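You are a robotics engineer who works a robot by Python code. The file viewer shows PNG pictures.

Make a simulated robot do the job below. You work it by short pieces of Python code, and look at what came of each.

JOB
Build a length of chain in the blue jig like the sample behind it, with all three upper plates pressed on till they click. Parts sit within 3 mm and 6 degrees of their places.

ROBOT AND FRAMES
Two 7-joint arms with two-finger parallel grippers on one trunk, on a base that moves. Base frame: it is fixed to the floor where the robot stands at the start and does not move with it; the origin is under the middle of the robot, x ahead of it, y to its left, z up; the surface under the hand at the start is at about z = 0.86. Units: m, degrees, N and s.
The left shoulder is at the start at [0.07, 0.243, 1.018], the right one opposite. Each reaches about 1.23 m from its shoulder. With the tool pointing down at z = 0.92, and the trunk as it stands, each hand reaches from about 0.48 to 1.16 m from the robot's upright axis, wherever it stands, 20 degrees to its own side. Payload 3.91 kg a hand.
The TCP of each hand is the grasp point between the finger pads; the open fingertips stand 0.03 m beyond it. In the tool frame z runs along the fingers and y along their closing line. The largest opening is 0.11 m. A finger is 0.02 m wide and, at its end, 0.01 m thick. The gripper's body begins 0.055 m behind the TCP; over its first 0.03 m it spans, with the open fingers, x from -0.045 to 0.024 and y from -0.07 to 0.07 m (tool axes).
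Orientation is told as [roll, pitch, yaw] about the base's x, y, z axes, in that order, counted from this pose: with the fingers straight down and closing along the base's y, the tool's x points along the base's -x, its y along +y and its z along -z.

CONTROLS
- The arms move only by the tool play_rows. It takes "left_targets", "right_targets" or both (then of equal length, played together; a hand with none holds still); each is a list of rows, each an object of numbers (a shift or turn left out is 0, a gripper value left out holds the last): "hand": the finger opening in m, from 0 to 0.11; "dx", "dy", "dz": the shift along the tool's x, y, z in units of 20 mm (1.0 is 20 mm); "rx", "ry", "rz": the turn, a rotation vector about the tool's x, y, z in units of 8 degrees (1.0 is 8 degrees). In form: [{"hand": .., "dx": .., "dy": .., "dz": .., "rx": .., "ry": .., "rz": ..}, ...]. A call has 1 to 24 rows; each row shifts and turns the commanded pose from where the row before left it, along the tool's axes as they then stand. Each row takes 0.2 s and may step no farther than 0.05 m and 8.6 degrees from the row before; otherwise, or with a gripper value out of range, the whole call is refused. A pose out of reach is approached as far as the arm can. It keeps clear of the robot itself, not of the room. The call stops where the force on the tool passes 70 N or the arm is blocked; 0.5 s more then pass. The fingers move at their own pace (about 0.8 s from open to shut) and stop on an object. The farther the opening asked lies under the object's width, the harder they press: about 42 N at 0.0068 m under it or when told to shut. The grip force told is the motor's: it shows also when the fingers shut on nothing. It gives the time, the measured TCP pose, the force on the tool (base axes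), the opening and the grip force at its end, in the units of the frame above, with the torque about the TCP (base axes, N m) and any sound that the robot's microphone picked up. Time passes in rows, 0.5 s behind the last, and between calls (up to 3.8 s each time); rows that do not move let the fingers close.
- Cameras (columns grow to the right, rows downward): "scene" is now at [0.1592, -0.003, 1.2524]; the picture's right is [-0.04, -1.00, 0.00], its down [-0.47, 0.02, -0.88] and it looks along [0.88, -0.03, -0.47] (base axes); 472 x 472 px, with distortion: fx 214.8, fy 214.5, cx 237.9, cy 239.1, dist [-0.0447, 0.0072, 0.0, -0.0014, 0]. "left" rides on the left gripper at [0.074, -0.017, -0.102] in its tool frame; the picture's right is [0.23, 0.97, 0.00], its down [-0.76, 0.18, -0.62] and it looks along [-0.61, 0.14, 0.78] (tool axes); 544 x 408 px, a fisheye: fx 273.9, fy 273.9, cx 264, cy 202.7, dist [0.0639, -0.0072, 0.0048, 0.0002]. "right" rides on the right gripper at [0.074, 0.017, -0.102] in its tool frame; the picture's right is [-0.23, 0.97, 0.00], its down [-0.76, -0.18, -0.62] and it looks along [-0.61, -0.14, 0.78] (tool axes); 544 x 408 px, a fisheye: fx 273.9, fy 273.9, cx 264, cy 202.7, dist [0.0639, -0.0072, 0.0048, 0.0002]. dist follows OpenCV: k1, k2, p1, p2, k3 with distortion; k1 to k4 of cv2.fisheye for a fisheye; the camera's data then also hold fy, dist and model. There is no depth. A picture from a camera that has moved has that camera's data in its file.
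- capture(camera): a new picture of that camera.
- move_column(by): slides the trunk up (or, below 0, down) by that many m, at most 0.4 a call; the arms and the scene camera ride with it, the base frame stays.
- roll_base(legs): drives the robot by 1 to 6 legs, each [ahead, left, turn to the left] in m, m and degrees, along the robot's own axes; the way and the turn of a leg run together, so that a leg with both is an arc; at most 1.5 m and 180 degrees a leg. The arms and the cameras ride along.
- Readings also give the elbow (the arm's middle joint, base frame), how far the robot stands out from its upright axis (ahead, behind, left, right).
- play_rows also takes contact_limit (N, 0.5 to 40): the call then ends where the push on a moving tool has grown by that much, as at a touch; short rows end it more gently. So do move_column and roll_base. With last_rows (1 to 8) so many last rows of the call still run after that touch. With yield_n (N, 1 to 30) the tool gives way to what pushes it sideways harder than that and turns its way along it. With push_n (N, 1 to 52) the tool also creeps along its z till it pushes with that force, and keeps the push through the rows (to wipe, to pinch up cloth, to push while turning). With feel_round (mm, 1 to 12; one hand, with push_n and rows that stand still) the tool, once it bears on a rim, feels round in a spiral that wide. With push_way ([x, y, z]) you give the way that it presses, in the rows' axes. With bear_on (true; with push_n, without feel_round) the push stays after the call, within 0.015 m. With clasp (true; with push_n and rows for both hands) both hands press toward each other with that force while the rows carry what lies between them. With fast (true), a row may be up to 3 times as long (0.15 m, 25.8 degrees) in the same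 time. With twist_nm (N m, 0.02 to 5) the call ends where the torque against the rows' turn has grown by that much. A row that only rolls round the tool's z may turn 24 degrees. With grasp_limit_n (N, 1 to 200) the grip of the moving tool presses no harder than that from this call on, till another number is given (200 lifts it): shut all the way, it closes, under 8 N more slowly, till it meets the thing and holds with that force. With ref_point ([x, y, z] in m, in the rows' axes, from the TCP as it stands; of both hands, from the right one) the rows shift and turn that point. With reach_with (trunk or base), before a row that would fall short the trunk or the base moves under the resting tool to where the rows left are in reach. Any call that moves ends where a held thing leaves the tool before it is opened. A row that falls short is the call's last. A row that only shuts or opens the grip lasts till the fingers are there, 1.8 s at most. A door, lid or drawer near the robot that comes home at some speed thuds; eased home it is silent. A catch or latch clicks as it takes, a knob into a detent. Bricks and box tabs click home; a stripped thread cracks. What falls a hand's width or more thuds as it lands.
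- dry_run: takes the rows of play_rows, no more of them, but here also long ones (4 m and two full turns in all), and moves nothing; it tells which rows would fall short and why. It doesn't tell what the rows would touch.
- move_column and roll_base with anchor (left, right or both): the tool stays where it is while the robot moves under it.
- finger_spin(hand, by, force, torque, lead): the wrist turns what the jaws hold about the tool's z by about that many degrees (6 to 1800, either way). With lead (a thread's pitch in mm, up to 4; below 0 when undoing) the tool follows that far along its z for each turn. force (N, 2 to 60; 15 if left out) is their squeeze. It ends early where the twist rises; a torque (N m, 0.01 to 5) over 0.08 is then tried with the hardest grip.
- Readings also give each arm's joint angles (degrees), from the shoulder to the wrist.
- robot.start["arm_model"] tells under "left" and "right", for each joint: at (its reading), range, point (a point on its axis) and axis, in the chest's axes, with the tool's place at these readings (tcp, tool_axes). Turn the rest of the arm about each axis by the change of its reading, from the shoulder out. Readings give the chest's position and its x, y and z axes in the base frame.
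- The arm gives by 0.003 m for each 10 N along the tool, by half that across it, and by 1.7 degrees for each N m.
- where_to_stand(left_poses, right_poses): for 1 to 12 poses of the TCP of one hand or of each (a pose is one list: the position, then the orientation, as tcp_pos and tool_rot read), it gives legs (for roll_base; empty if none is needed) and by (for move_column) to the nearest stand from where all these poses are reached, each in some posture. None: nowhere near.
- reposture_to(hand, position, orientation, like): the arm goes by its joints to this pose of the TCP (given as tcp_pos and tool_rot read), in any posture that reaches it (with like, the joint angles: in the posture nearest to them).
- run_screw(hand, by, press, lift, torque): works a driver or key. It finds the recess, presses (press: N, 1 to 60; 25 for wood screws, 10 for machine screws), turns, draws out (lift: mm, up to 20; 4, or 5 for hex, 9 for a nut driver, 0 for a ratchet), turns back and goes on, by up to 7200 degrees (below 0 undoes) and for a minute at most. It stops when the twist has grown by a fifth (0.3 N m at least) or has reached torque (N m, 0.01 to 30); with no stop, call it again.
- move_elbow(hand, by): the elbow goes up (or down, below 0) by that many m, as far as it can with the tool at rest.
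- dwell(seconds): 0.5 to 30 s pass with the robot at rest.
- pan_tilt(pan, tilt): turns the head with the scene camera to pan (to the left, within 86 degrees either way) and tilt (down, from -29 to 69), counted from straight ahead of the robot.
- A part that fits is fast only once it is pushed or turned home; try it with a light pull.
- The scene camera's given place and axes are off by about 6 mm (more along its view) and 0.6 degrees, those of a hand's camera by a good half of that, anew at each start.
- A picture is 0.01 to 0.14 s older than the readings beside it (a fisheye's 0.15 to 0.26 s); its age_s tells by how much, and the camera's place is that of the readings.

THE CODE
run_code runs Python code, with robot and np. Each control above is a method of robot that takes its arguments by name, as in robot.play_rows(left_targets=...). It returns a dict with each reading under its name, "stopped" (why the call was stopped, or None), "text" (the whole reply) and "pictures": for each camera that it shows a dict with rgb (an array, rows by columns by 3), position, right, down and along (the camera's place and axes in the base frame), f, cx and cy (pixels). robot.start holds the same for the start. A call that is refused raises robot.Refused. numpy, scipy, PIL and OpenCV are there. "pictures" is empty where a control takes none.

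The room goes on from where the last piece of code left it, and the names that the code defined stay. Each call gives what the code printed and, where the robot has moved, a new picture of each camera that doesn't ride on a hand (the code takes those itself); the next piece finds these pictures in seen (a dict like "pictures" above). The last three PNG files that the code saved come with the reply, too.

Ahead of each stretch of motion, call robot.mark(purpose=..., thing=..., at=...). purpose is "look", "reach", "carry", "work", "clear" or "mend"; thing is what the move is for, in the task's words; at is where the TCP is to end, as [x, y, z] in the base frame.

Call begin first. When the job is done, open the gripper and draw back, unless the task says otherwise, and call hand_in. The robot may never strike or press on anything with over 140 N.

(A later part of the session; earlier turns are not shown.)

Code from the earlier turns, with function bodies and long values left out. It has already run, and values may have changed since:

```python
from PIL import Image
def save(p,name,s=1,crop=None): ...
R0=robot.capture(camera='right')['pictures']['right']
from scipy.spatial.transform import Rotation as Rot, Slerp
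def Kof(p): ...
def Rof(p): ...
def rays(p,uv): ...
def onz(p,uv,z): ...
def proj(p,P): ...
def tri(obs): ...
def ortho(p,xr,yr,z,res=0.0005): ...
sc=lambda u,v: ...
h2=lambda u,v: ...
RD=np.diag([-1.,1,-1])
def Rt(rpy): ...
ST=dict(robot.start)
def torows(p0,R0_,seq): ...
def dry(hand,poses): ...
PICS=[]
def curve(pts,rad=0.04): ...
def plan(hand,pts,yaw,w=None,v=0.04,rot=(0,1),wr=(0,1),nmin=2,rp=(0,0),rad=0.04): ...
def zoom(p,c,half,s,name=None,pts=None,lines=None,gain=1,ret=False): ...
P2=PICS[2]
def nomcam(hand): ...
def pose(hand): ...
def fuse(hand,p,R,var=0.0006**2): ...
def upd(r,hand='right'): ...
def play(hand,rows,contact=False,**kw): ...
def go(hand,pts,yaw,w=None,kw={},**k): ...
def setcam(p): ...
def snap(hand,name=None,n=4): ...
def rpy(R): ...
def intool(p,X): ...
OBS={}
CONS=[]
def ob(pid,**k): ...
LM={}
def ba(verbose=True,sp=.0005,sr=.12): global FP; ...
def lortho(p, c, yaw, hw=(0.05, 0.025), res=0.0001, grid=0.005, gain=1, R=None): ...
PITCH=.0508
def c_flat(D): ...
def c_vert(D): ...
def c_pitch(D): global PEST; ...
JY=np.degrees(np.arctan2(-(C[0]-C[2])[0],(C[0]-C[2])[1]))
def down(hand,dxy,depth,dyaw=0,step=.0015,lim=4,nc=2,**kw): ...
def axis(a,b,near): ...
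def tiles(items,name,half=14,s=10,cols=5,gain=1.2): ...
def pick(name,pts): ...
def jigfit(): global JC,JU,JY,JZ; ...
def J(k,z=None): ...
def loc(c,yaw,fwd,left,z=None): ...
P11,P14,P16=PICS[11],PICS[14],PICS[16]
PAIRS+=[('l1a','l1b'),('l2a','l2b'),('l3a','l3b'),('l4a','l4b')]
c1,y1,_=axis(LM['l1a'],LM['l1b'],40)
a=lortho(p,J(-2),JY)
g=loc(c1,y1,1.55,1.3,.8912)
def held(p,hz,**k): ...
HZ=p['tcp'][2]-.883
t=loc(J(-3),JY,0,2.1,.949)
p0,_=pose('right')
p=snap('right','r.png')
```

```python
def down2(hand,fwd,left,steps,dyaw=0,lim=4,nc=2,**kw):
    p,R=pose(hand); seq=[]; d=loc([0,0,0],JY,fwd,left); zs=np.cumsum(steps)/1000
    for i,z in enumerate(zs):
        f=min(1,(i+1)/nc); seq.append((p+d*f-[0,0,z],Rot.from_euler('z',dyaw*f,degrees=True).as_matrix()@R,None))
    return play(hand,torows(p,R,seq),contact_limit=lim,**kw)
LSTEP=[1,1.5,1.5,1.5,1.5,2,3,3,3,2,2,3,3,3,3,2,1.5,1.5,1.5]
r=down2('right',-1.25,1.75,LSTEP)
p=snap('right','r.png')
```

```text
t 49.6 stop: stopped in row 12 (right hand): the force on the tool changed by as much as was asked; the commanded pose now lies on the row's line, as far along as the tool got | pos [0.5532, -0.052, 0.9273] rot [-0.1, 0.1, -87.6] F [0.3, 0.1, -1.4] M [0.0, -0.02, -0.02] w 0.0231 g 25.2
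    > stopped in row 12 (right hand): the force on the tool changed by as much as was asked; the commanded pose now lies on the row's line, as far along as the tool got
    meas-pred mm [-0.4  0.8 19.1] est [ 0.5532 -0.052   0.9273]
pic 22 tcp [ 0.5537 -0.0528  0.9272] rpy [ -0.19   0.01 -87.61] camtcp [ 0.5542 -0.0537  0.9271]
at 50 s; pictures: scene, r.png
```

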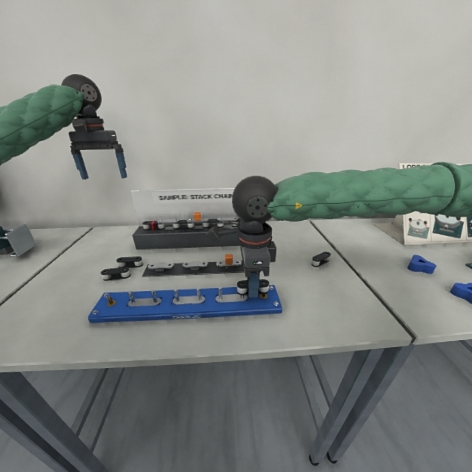

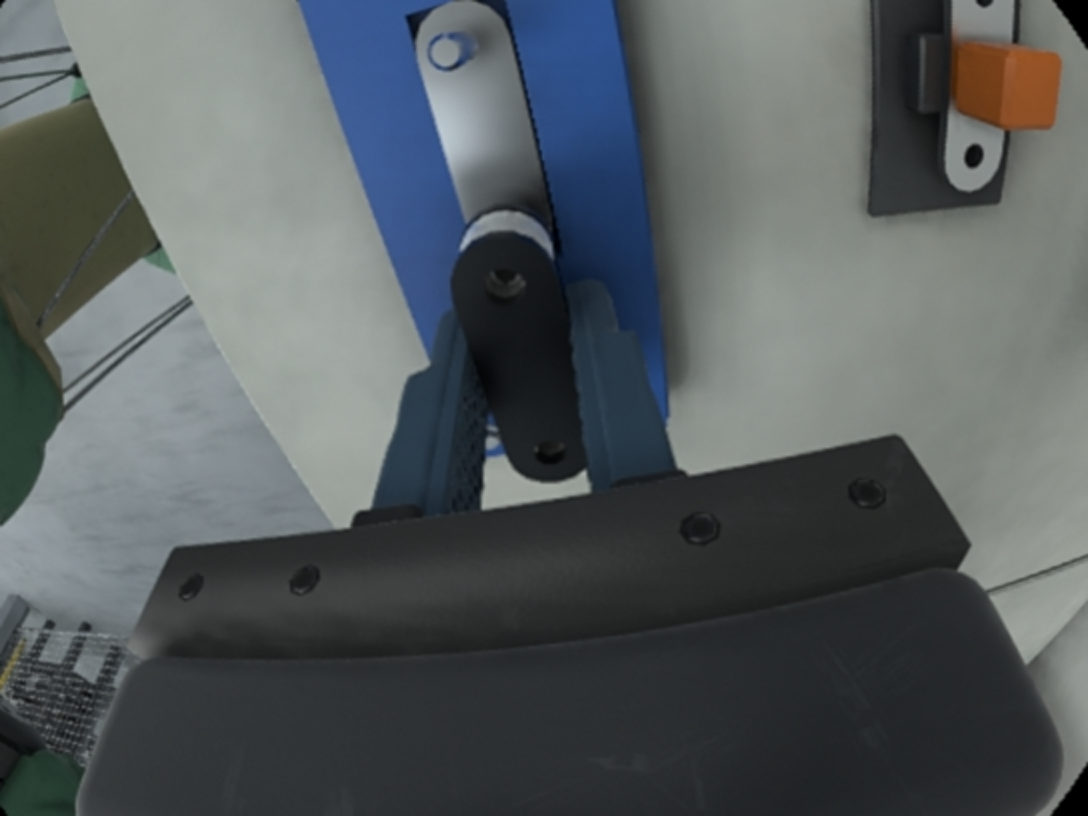

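```python
def linkview(p,k,name='a.png',HZ_=None,s=1):
    hz=HZ if HZ_ is None else HZ_
    Image.fromarray(np.vstack([lortho(p,J(k+.3*s),JY,hw=(.09,.05),res=.00015,grid=.01),lortho(p,J(k+.5*s,.9114),JY,hw=(.06,.025)),lortho(p,J(k,p['tcp'][2]-hz),JY,hw=(.06,.02),gain=1.5)])).save(name)
linkview(p,-3)
P21,P22=PICS[21],PICS[22]
it=[(q,proj(q,LM[n])[0],n) for q in(P21,P22) for n in('p3a','p3c','jc','mat1','mat2','u3r')]+[(q,proj(q,J(-1.5,.9114))[0],'t5') for q in(P21,P22,PICS[18])]
it+=[(PICS[18],proj(PICS[18],LM[n])[0],n) for n in('p3a','p3b','jc','pRt','pRb','p2a','p2b')]+[(PICS[18],proj(PICS[18],J(k,.9114))[0],n) for k,n in((-2.5,'t6'),(-.5,'t4'),(.5,'t3'))]
tiles(it,'b.png')
```

```text
at 50 s; pictures: a.png, b.png
```

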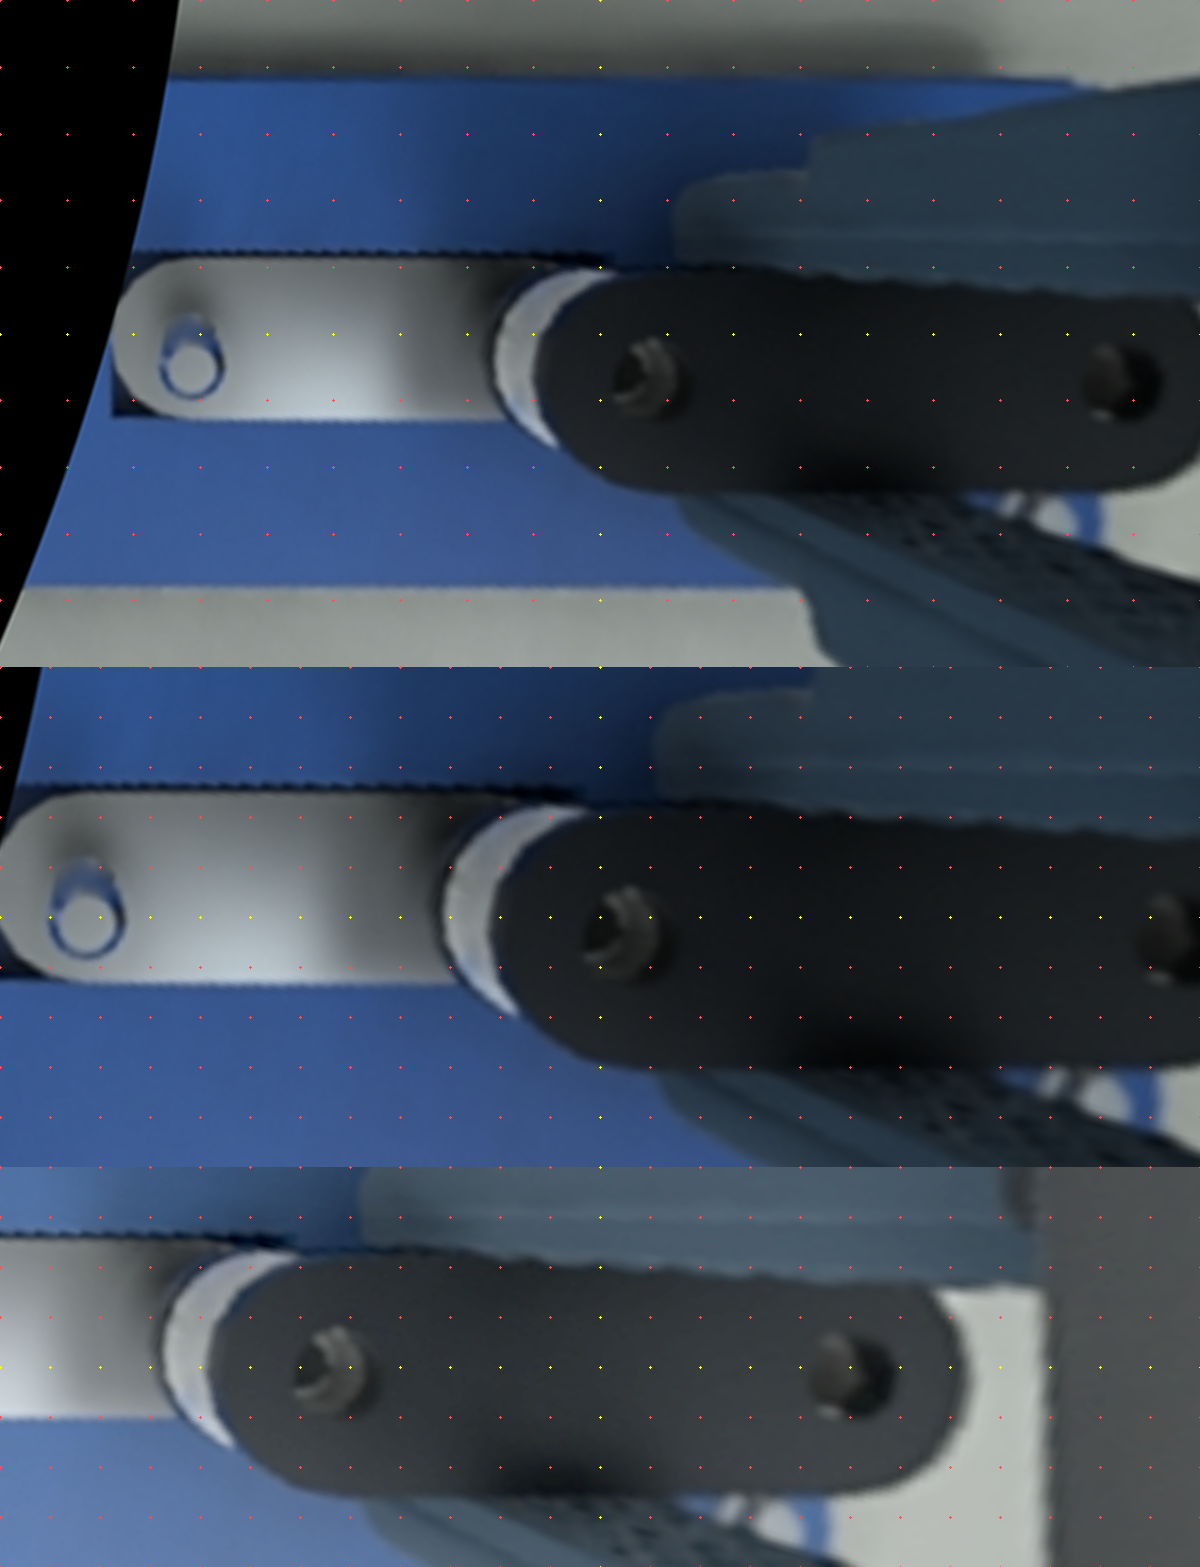

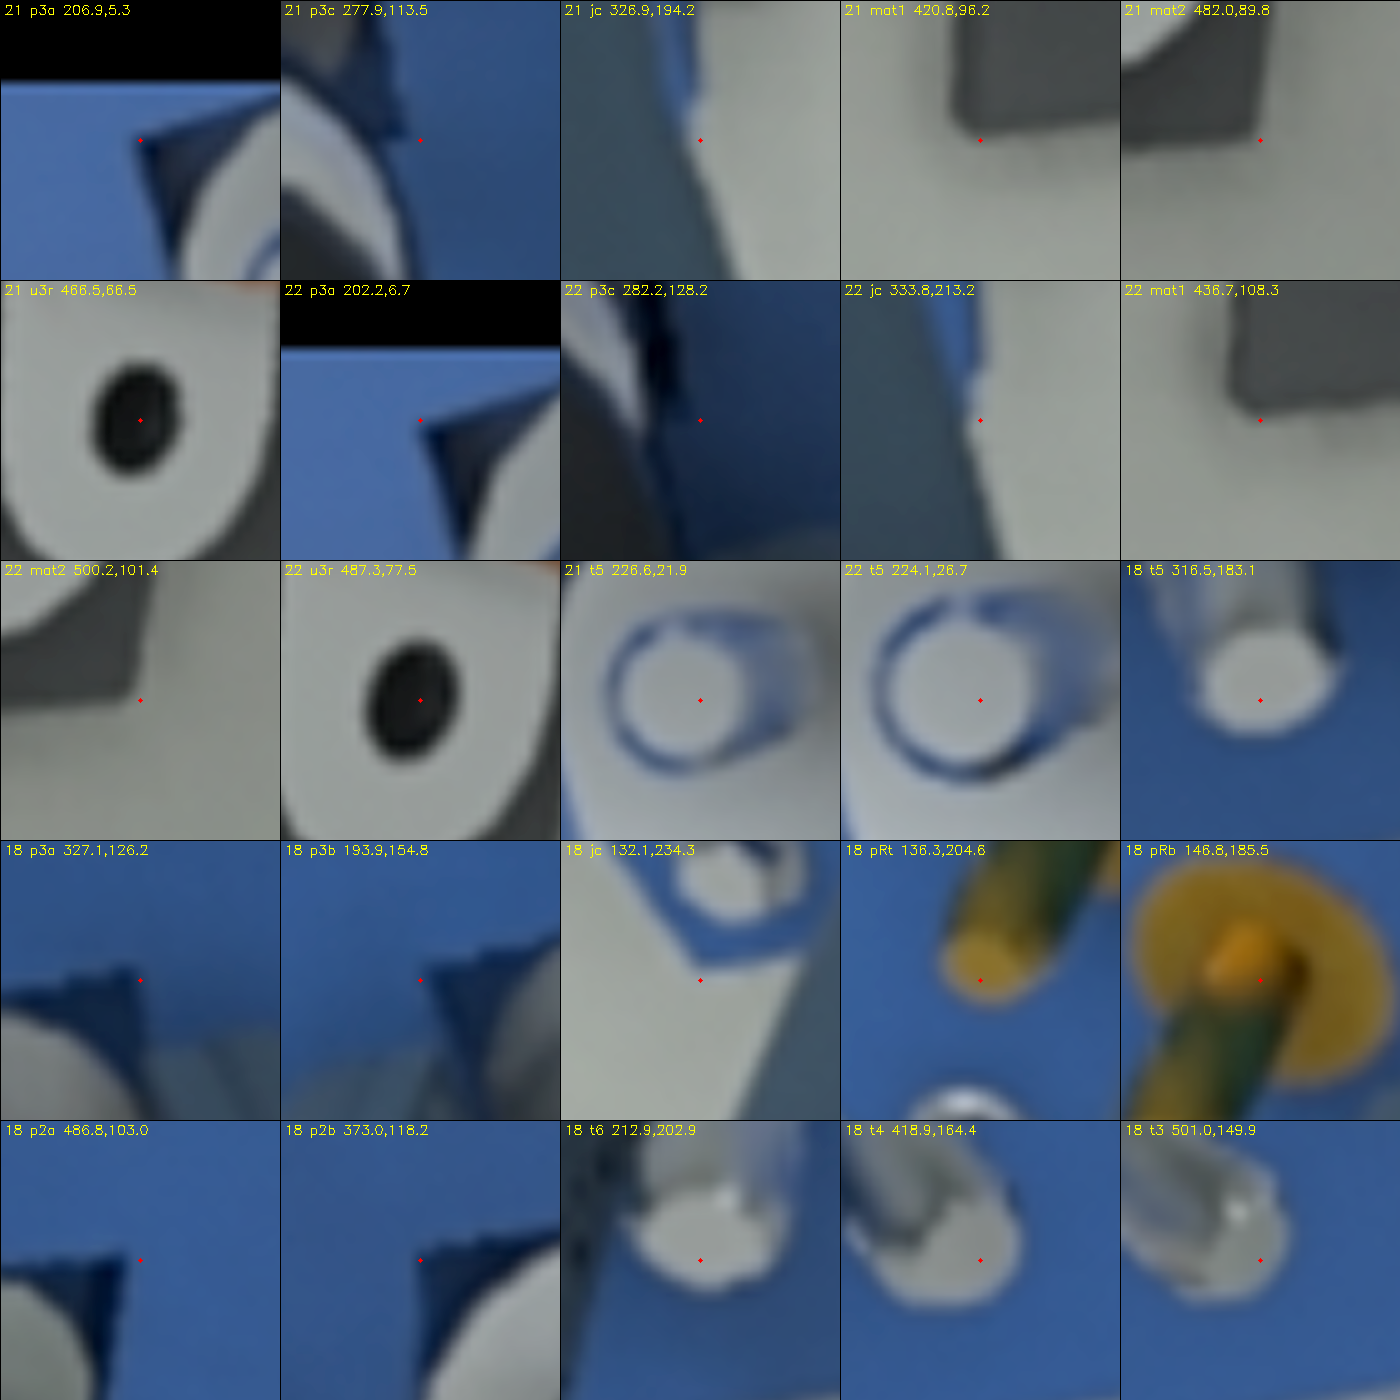

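```python
h22=[proj(P22,loc(J(-3,P22['tcp'][2]-HZ),JY,(1367-y)/10,(600-x)/10))[0] for x,y in((339,1373),(852,1376))]
pick('b.png',[(134,137),(406,141),(136,419),(416,426),(412,701),(682,694),(961,688),(1266,679),(137,967),(422,967),(697,972),(987,967),(1262,972),(127,1253),(416,1254),(703,1239),(968,1250),(1241,1248)])
for n in('mat1','mat2'): OBS.pop(n)
PAIRS+=[]
def c_post(D):
    return np.r_[(np.linalg.norm((D['pLb']-D['pRb'])[:2])-7*PITCH)/.0001]
CONS.append(c_post)
ba(); jigfit()
H=onz(P22,h22,P22['tcp'][2]-HZ+.0004);print(H,np.linalg.norm(H[0]-H[1]))
RJ=Rot.from_euler('z',JY,degrees=True).as_matrix()
print((LM['t6']-H[0])@RJ*1000,(LM['pRt']-H[1])@RJ*1000, rpy(P22['R']))
```

```text
cost 35.9818733609462 n 173
camR [ 0.7339  0.2897 -0.572  -0.1368 -0.0501 -0.076 ] [0.4331 0.26   0.6375 0.0756 0.1244 0.072 ]
camL [-1.1254  1.7106 -1.7063 -0.1363 -0.0674  0.0837] [0.7604 0.8737 0.8254 0.2641 0.2835 0.1886]
fing [ 9.7384  0.977  30.0768]
 pic 0 [-0.19  0.05  0.03  0.02  0.04 -0.03]
 pic 2 [ 0.38 -0.14 -0.58 -0.   -0.07  0.03]
 pic 3 [-0.52  0.1   0.05  0.02 -0.02 -0.02]
 pic 5 [ 0.28  0.46  0.4   0.03 -0.03 -0.01]
 pic 8 [-0.21 -0.23 -0.2  -0.1  -0.03 -0.08]
 pic 9 [0.3  0.03 1.02 0.02 0.03 0.02]
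 pic 11 [-0.54  0.24 -0.42  0.07  0.05 -0.01]
 pic 14 [-0.42  0.2  -0.13 -0.01  0.06 -0.  ]
 pic 16 [ 0.43 -0.68 -0.56 -0.01  0.01 -0.02]
 pic 18 [ 0.07  0.02  0.63  0.05 -0.    0.06]
 pic 21 [ 0.2  -0.09 -0.1  -0.03  0.    0.02]
 pic 22 [ 0.14 -0.02  0.11  0.05 -0.01  0.02]
  u3r [ 0.7031 -0.0229  0.8777] [0.4 0.4 0.9]
  Ct1 [ 0.6334 -0.2398  0.8961] [0.4 0.3 0.9]
  Ct2 [ 0.642  -0.1897  0.8961] [0.4 0.3 0.9]
  l2a [ 0.7037 -0.2626  0.884 ] [0.9 0.6 1.6]
  Cb1 [ 0.6334 -0.2398  0.8625] [0.4 0.3 1. ]
  Cb2 [ 0.642  -0.1897  0.8625] [0.4 0.3 1. ]
  l1b [ 0.5447 -0.2995  0.8824] [0.5 0.8 1.2]
  jc [ 0.5944 -0.1144  0.8791] [0.3 0.3 0.7]
  p1a [0.5308 0.2358 0.8791] [0.5 0.3 0.7]
  p1b [0.5337 0.1601 0.8791] [0.4 0.3 0.7]
  p1d [0.5556 0.2365 0.8791] [0.5 0.3 0.7]
  p2a [0.5346 0.1342 0.8791] [0.4 0.3 0.7]
  p2b [0.5376 0.0586 0.8791] [0.3 0.3 0.7]
  p2c [0.5623 0.0593 0.8791] [0.4 0.3 0.7]
  p3a [0.5386 0.0328 0.8791] [0.3 0.3 0.7]
  p3b [ 0.5413 -0.043   0.8791] [0.3 0.3 0.7]
  p3c [ 0.5663 -0.0422  0.8791] [0.3 0.3 0.7]
  p3d [0.5635 0.0333 0.8791] [0.4 0.5 0.7]
  pLb [0.5418 0.2745 0.8793] [0.5 0.3 0.8]
  pLt [0.5418 0.2744 0.8982] [0.5 0.3 0.8]
  pRb [ 0.5552 -0.0809  0.8793] [0.3 0.3 0.7]
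  jd [0.5785 0.3109 0.8791] [0.6 0.5 0.7]
  pRt [ 0.5552 -0.0808  0.8985] [0.3 0.3 0.7]
  At1 [ 0.6794 -0.1028  0.8953] [0.3 0.4 0.7]
  Bt1 [ 0.6946 -0.1643  0.8951] [0.3 0.7 1.1]
  Bt2 [ 0.7452 -0.1601  0.8951] [0.3 0.7 1.1]
  l1a [ 0.5113 -0.2612  0.8824] [1.5 1.7 1.3]
  t2 [0.5454 0.1731 0.9113] [0.5 0.3 0.7]
  t1 [0.5431 0.2239 0.9114] [0.5 0.3 0.7]
  t3 [0.5476 0.1221 0.9108] [0.6 0.6 1. ]
  t4 [0.55   0.0713 0.9108] [0.7 0.6 1. ]
  l4b [0.66   0.347  0.8835] [1.3 1.1 1.4]
  t5 [0.5511 0.0211 0.9114] [0.3 0.3 0.7]
[0.5485 0.0968 0.8791] 2.174879439665065 [0.0124 0.0379] 0.2250564256723736
[[ 0.5532 -0.0294  0.9201]
 [ 0.5549 -0.0805  0.9201]] 0.0511094429564461
Traceback (most recent call last):
  File "code31", line 12, in <module>
    print((LM['t6']-H[0])@RJ*1000,(LM['pRt']-H[1])@RJ*1000, rpy(P22['R']))
           ~~^^^^^^
KeyError: 't6'
at 50 s; pictures: none, as the robot has not moved
```

```python
r=down2('right',.15,-.55,[0.2,.8,1.5,2,3,3,2.5,2,1.5,1.5,1.5],dyaw=.45,lim=6,nc=1)
p=snap('right','r.png')
```

```text
t 52.0 stop: None | pos [0.5523, -0.0538, 0.9104] rot [0.0, 0.3, -87.6] F [0.6, 1.1, 1.6] M [0.04, -0.06, 0.02] w 0.0231 g 25.2
    meas-pred mm [-1.6 -0.4  2.7] est [ 0.5533 -0.0535  0.9087]
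pic 23 tcp [ 0.5537 -0.053   0.9091] rpy [ -0.09   0.12 -87.41] camtcp [ 0.5548 -0.0515  0.9101]
at 52 s; pictures: scene, r.png
```

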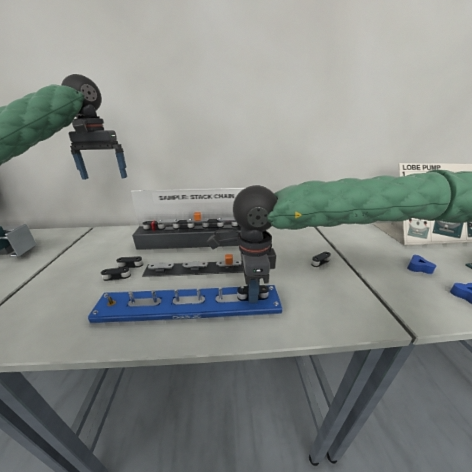

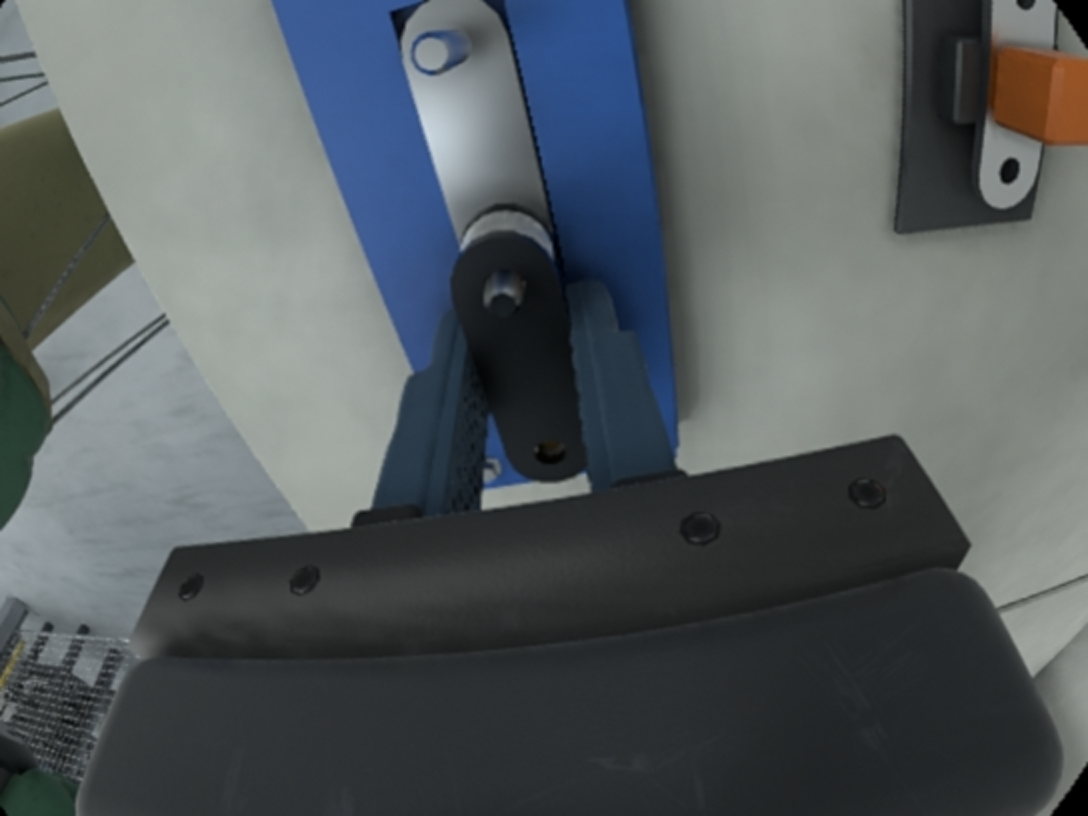

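```python
c2,y2,d=axis(*onz(R0,[(234,67.6),(208.8,94.7)],.8833),40); print(c2,y2,d)
p0,_=pose('right')
robot.mark(purpose='clear',thing='roller link',at=[p0[0],p0[1],.965])
r=play('right',[dict(hand=.042)])
p=snap('right'); a=lortho(p,J(-3,.903),JY,gain=1.5)
robot.mark(purpose='reach',thing='roller link',at=[c2[0],c2[1],.891])
r=go('right',[(p0[0],p0[1],.97),(c2[0],c2[1],.965),(c2[0],c2[1],.925)],y2-90,rot=(.17,.9),rad=.03)
p=snap('right','r.png')
Image.fromarray(np.vstack([a,lortho(p,c2,y2,gain=1.5)])).save('a.png')
```

```text
[ 0.717  -0.2849  0.8833] 31.75612845677972 0.051161996518685485
t 53.0 stop: None | pos [0.552, -0.0538, 0.9099] rot [0.0, -0.1, -87.1] F [-0.5, -3.9, 4.2] M [-0.05, -0.06, -0.02] w 0.0415 g 0.1
    > left_mean force: [0.39, -0.14, 0.09]
    > right_mean force: [-0.23, -1.01, 3.41]
    meas-pred mm [-1.7 -0.8  0.8] est [ 0.5533 -0.0532  0.9093]
pic 24 tcp [ 0.5534 -0.0533  0.9092] rpy [ -0.07   0.02 -87.31] camtcp [ 0.5537 -0.0538  0.9088]
t 56.5 stop: None | pos [0.717, -0.2841, 0.9253] rot [0.0, -0.2, -58.2] F [0.7, -0.5, 0.1] M [0.04, 0.0, 0.0] w 0.0415 g 0.1
    meas-pred mm [-0.   0.8  0.3] est [ 0.717  -0.2845  0.9252]
pic 25 tcp [ 0.7173 -0.2844  0.9255] rpy [ -0.01  -0.19 -58.23] camtcp [ 0.7179 -0.284   0.9261]
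at 57 s; pictures: scene, r.png, a.png
```

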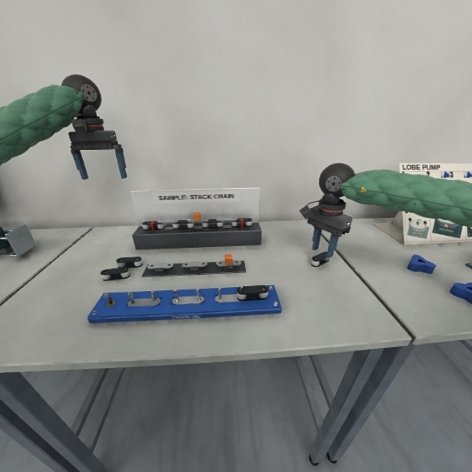

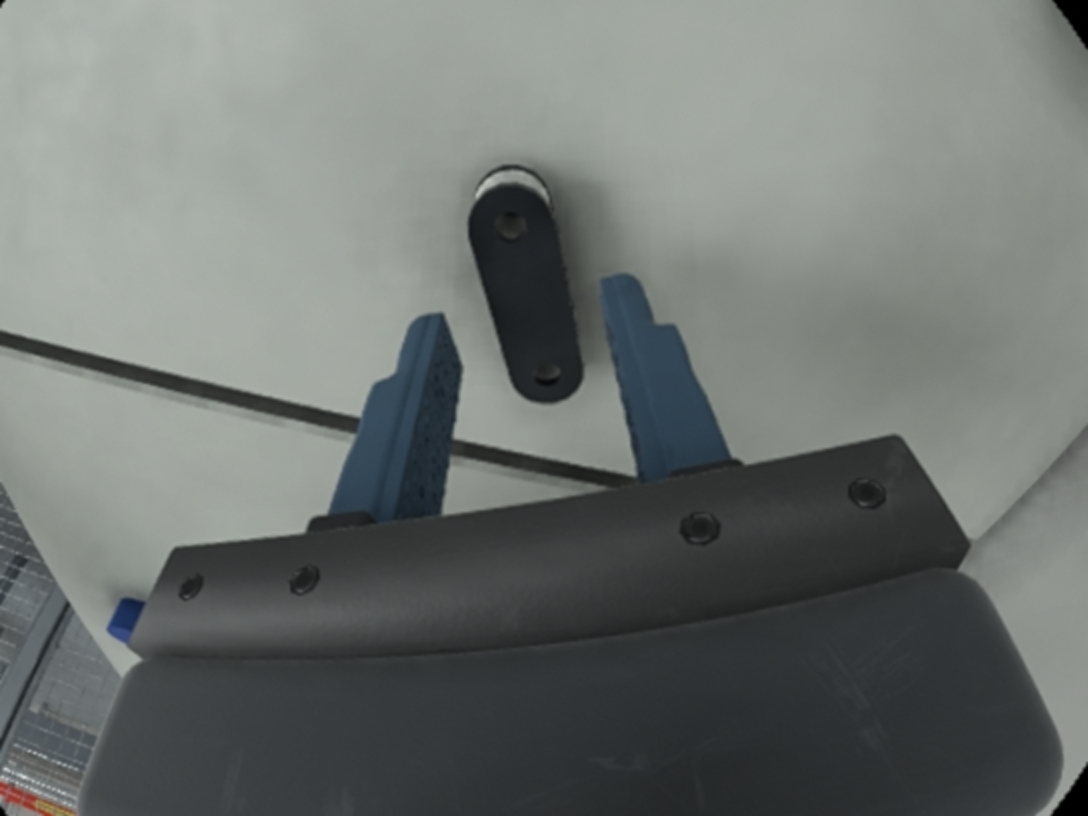

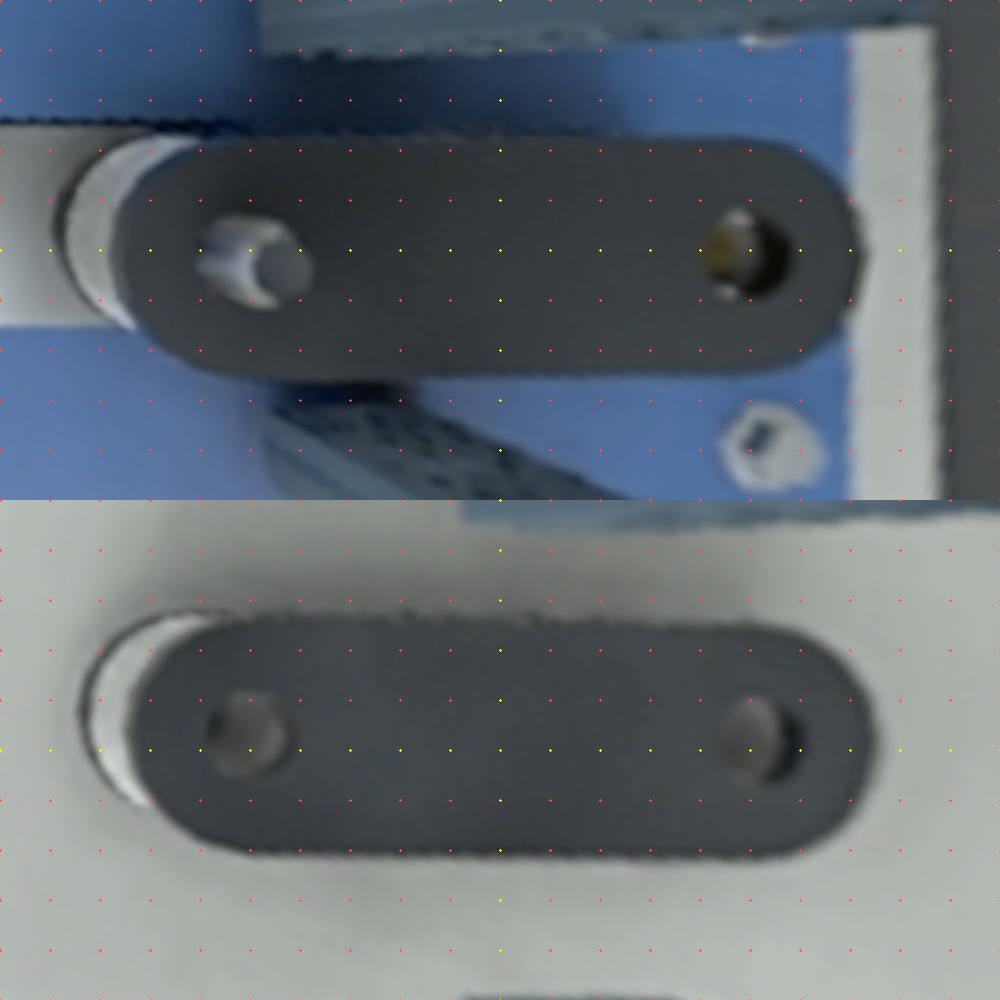

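```python
g=loc(c2,y2,1.2,-.6,.8915)
r=go('right',[g],y2-.7-90,v=.018)
r=play('right',[dict(hand=0.)])
p=snap('right'); HZ=p['tcp'][2]-.8831
Image.fromarray(held(p,HZ,gain=1.5)).save('b.png')
assert .021<ST['right_grip_width']<.025
t=loc(J(-1),JY,-.3,.3,.9505)
robot.mark(purpose='carry',thing='roller link',at=[t[0],t[1],.911])
p0,_=pose('right')
r=go('right',[(p0[0],p0[1],.97),(t[0],t[1],.978),t],JY-90,rot=(.12,.9),rad=.03)
p=snap('right','r.png'); linkview(p,-1)
```

```text
t 57.7 stop: None | pos [0.7184, -0.2847, 0.8906] rot [0.2, 0.1, -58.8] F [0.1, -0.8, -0.6] M [0.02, -0.03, -0.01] w 0.0415 g 0.0
    meas-pred mm [ 0.   0.1 -0.9] est [ 0.7184 -0.2848  0.8912]
t 59.2 stop: None | pos [0.7179, -0.284, 0.8917] rot [0.0, 0.3, -58.8] F [-0.4, -0.1, 1.3] M [0.0, -0.01, -0.03] w 0.0235 g 24.9
    > left_mean force: [0.12, -0.02, 0.0]
    > right_mean force: [-0.22, 0.04, 0.12]
    meas-pred mm [-0.5  0.8  0.5] est [ 0.7182 -0.2846  0.8913]
pic 26 tcp [ 0.7186 -0.2846  0.8913] rpy [  0.01   0.12 -58.86] camtcp [ 0.7196 -0.2847  0.8913]
t 63.1 stop: None | pos [0.5522, 0.0471, 0.9512] rot [0.0, -0.1, -88.0] F [0.1, -0.8, -1.3] M [-0.01, -0.03, 0.02] w 0.0235 g 25.2
    meas-pred mm [2.1 0.8 0.7] est [0.5512 0.0467 0.9509]
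pic 27 tcp [0.5521 0.0472 0.9508] rpy [  0.    -0.09 -87.93] camtcp [0.5539 0.048  0.9508]
at 63 s; pictures: scene, b.png, r.png, a.png
```

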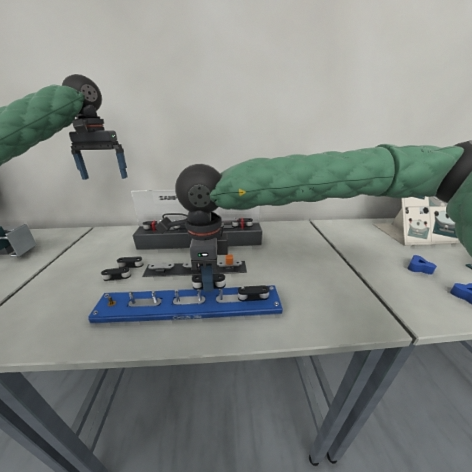

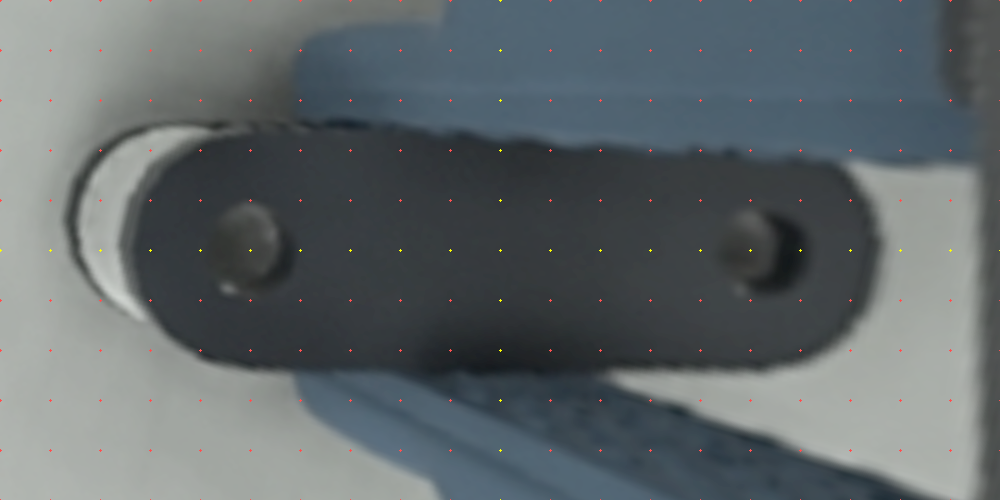

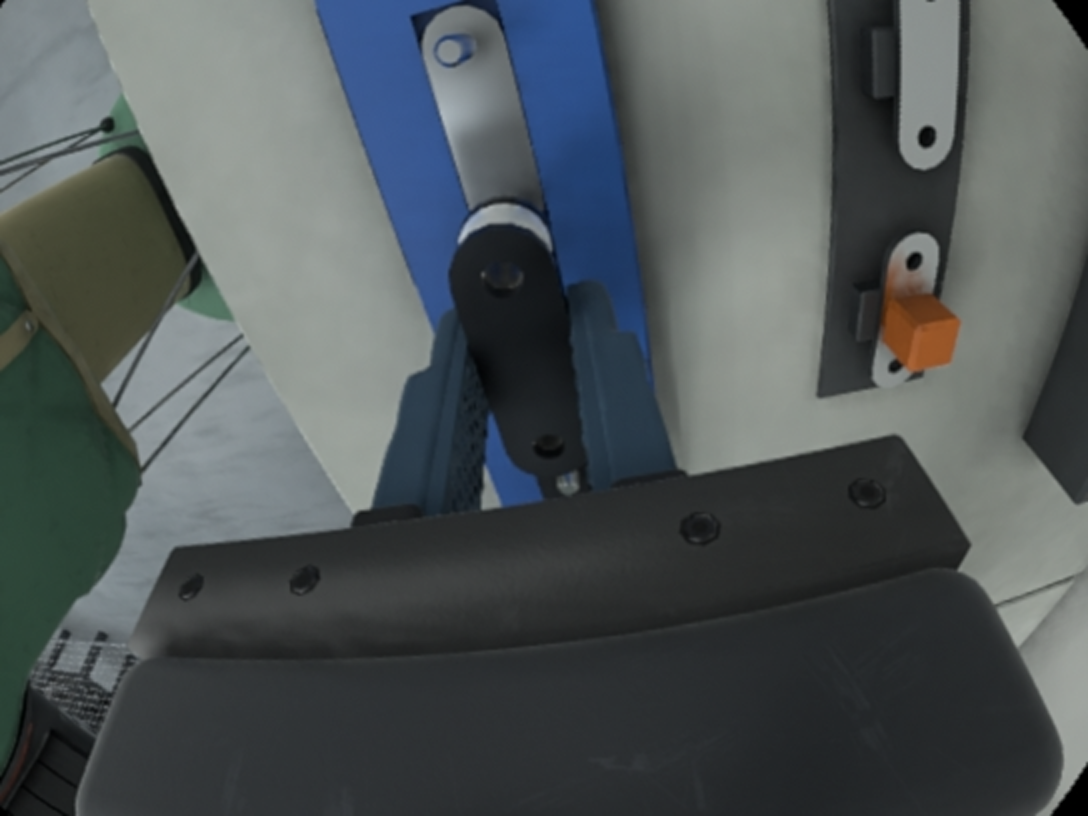

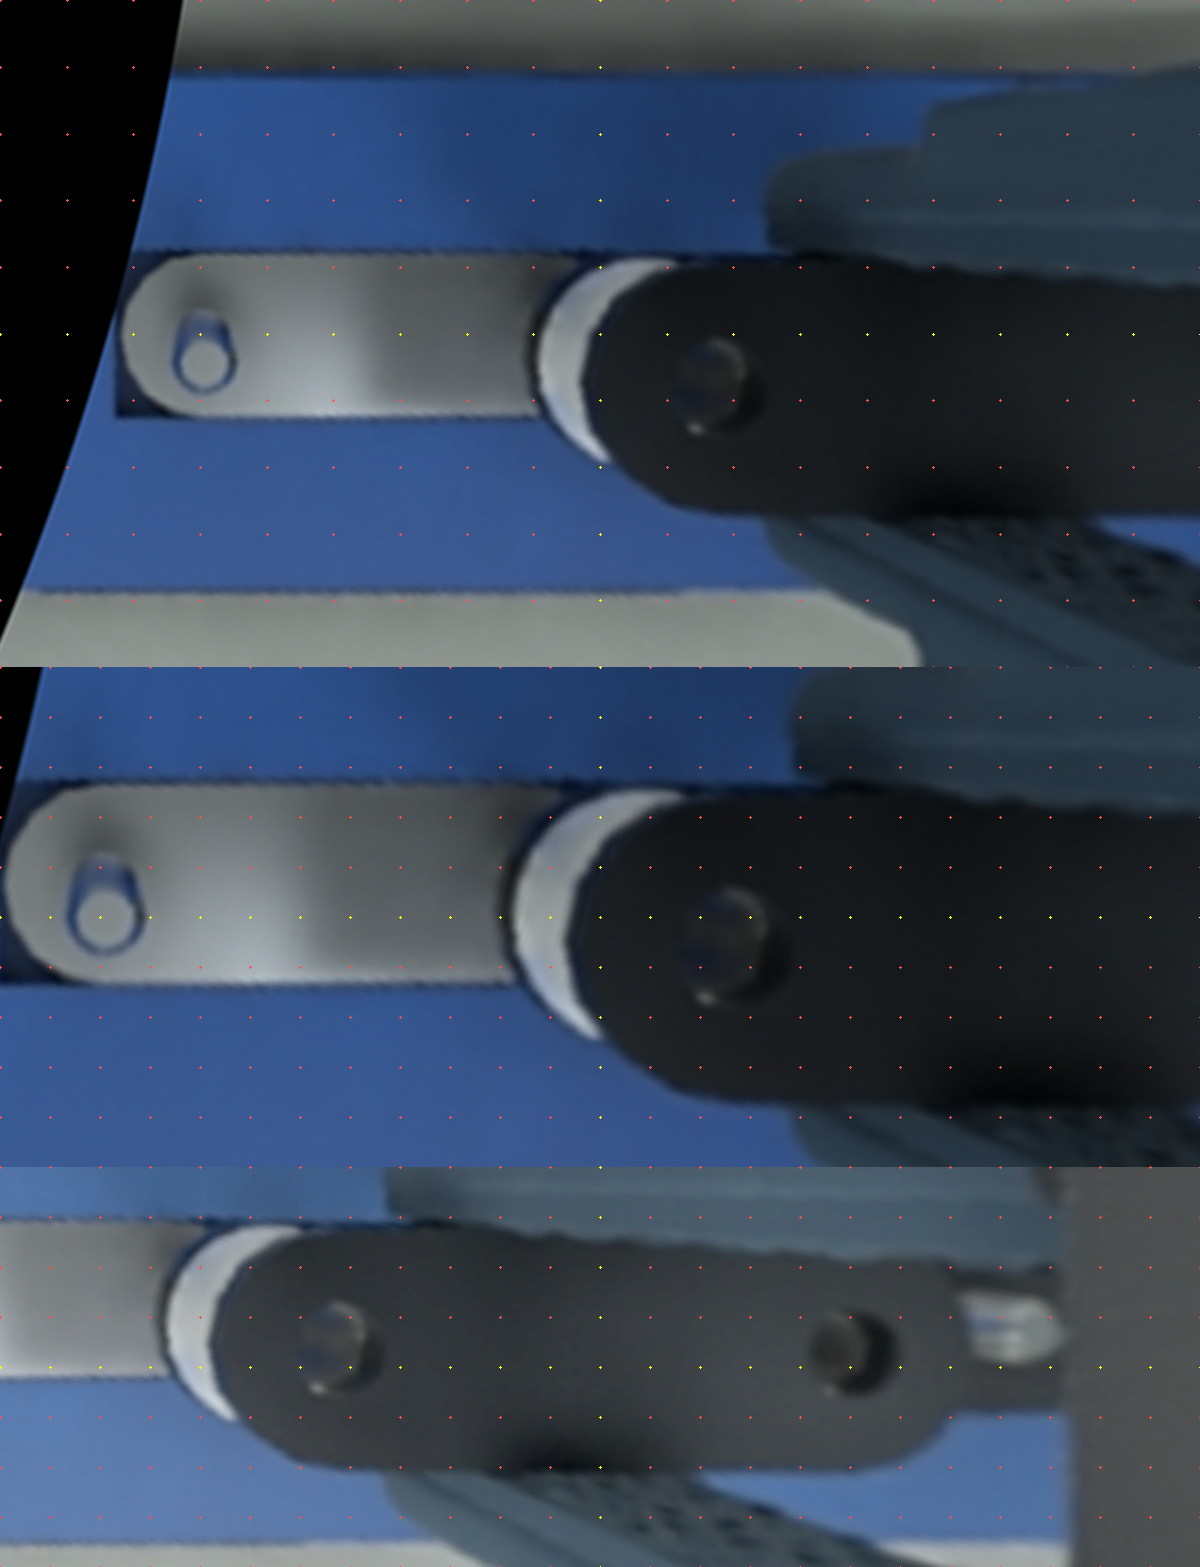

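```python
P27=PICS[27]
Image.fromarray(lortho(P27,J(-1,.9114),JY,hw=(.09,.02),res=.000125,grid=.0127)).save('a.png')
it=[(P27,proj(P27,LM[n])[0],n) for n in('p2a','t3','u3r')]+[(P27,(456.5,130),'u3l'),(P27,(463,68),'u2r'),(R0,(469.3,31.5),'u2r'),(R0,(495.5,30.7),'u2l'),(R0,(518.2,30.1),'u1r'),(R0,(539.4,30),'u1l'),(P16,(508,243),'u1l'),(P2,(532,105.5),'u3l'),(P27,(284,243),'t6')]
tiles(it,'b.png')
zoom(PICS[23],(495,60),(49,60),9,'c.png',gain=1.4)
```

```text
c.png origin 446 0 scale 9
at 63 s; pictures: a.png, b.png, c.png
```

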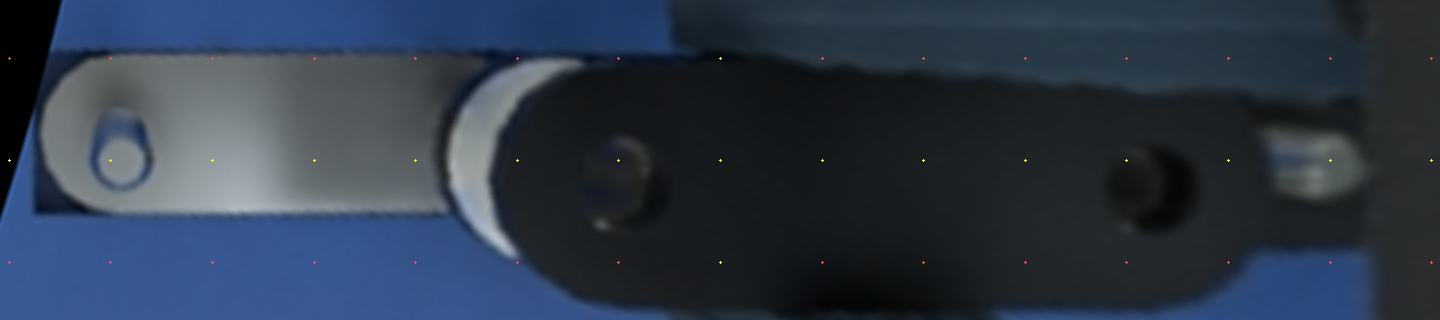

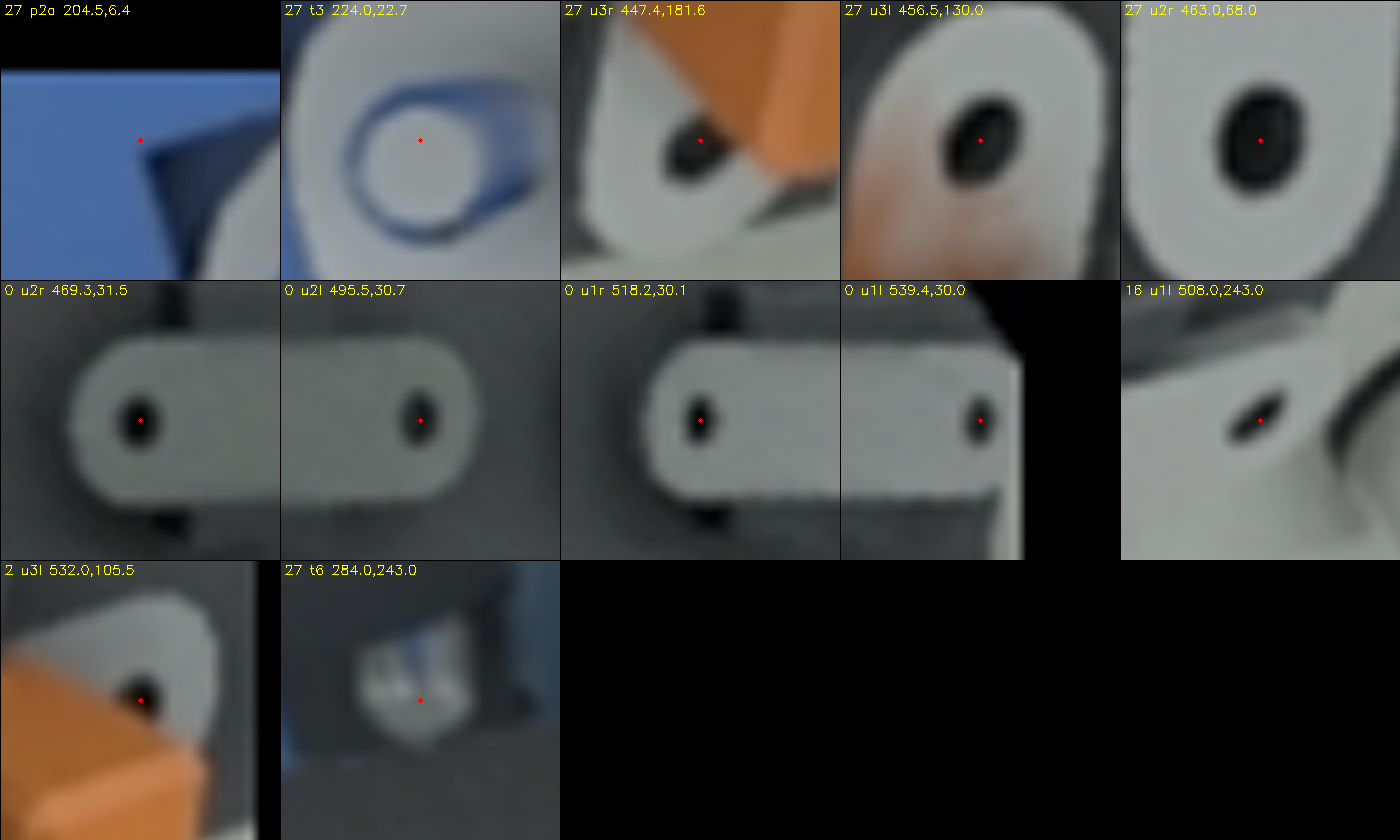

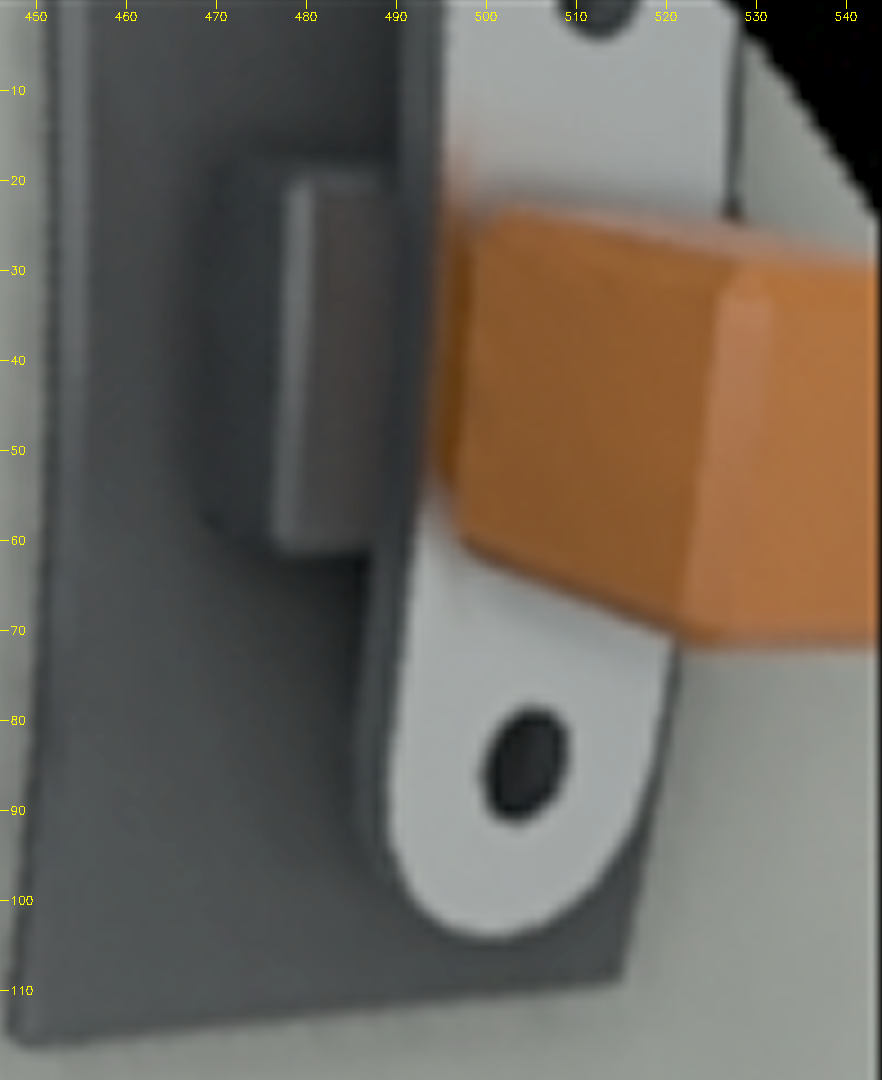

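```python
pick('b.png',[(140,155),(420,165),(981,142),(1261,140),(139,422),(420,419),(700,419),(980,419),(1257,418)])
LSTEP=[1,1.5,1.5,1.5,1.5,1.5,2,2,3,4,4,4,4,3,2,1.5,1.5,1.5,1.]
r=down2('right',-2.1,-1.9,LSTEP,dyaw=.35,lim=4)
p=snap('right','r.png'); linkview(p,-1)
```

```text
t 65.1 stop: stopped in row 8 (right hand): the force on the tool changed by as much as was asked; the commanded pose now lies on the row's line, as far along as the tool got | pos [0.5483, 0.0448, 0.9429] rot [-0.1, 0.0, -87.3] F [0.2, -0.2, -0.7] M [0.0, -0.03, -0.01] w 0.0235 g 25.2
    > stopped in row 8 (right hand): the force on the tool changed by as much as was asked; the commanded pose now lies on the row's line, as far along as the tool got
    meas-pred mm [-1.8 -0.4 34.1] est [0.5483 0.0448 0.9429]
pic 28 tcp [0.5496 0.0446 0.9426] rpy [ -0.05  -0.1  -87.37] camtcp [0.5509 0.0444 0.9423]
at 65 s; pictures: scene, r.png, a.png
```

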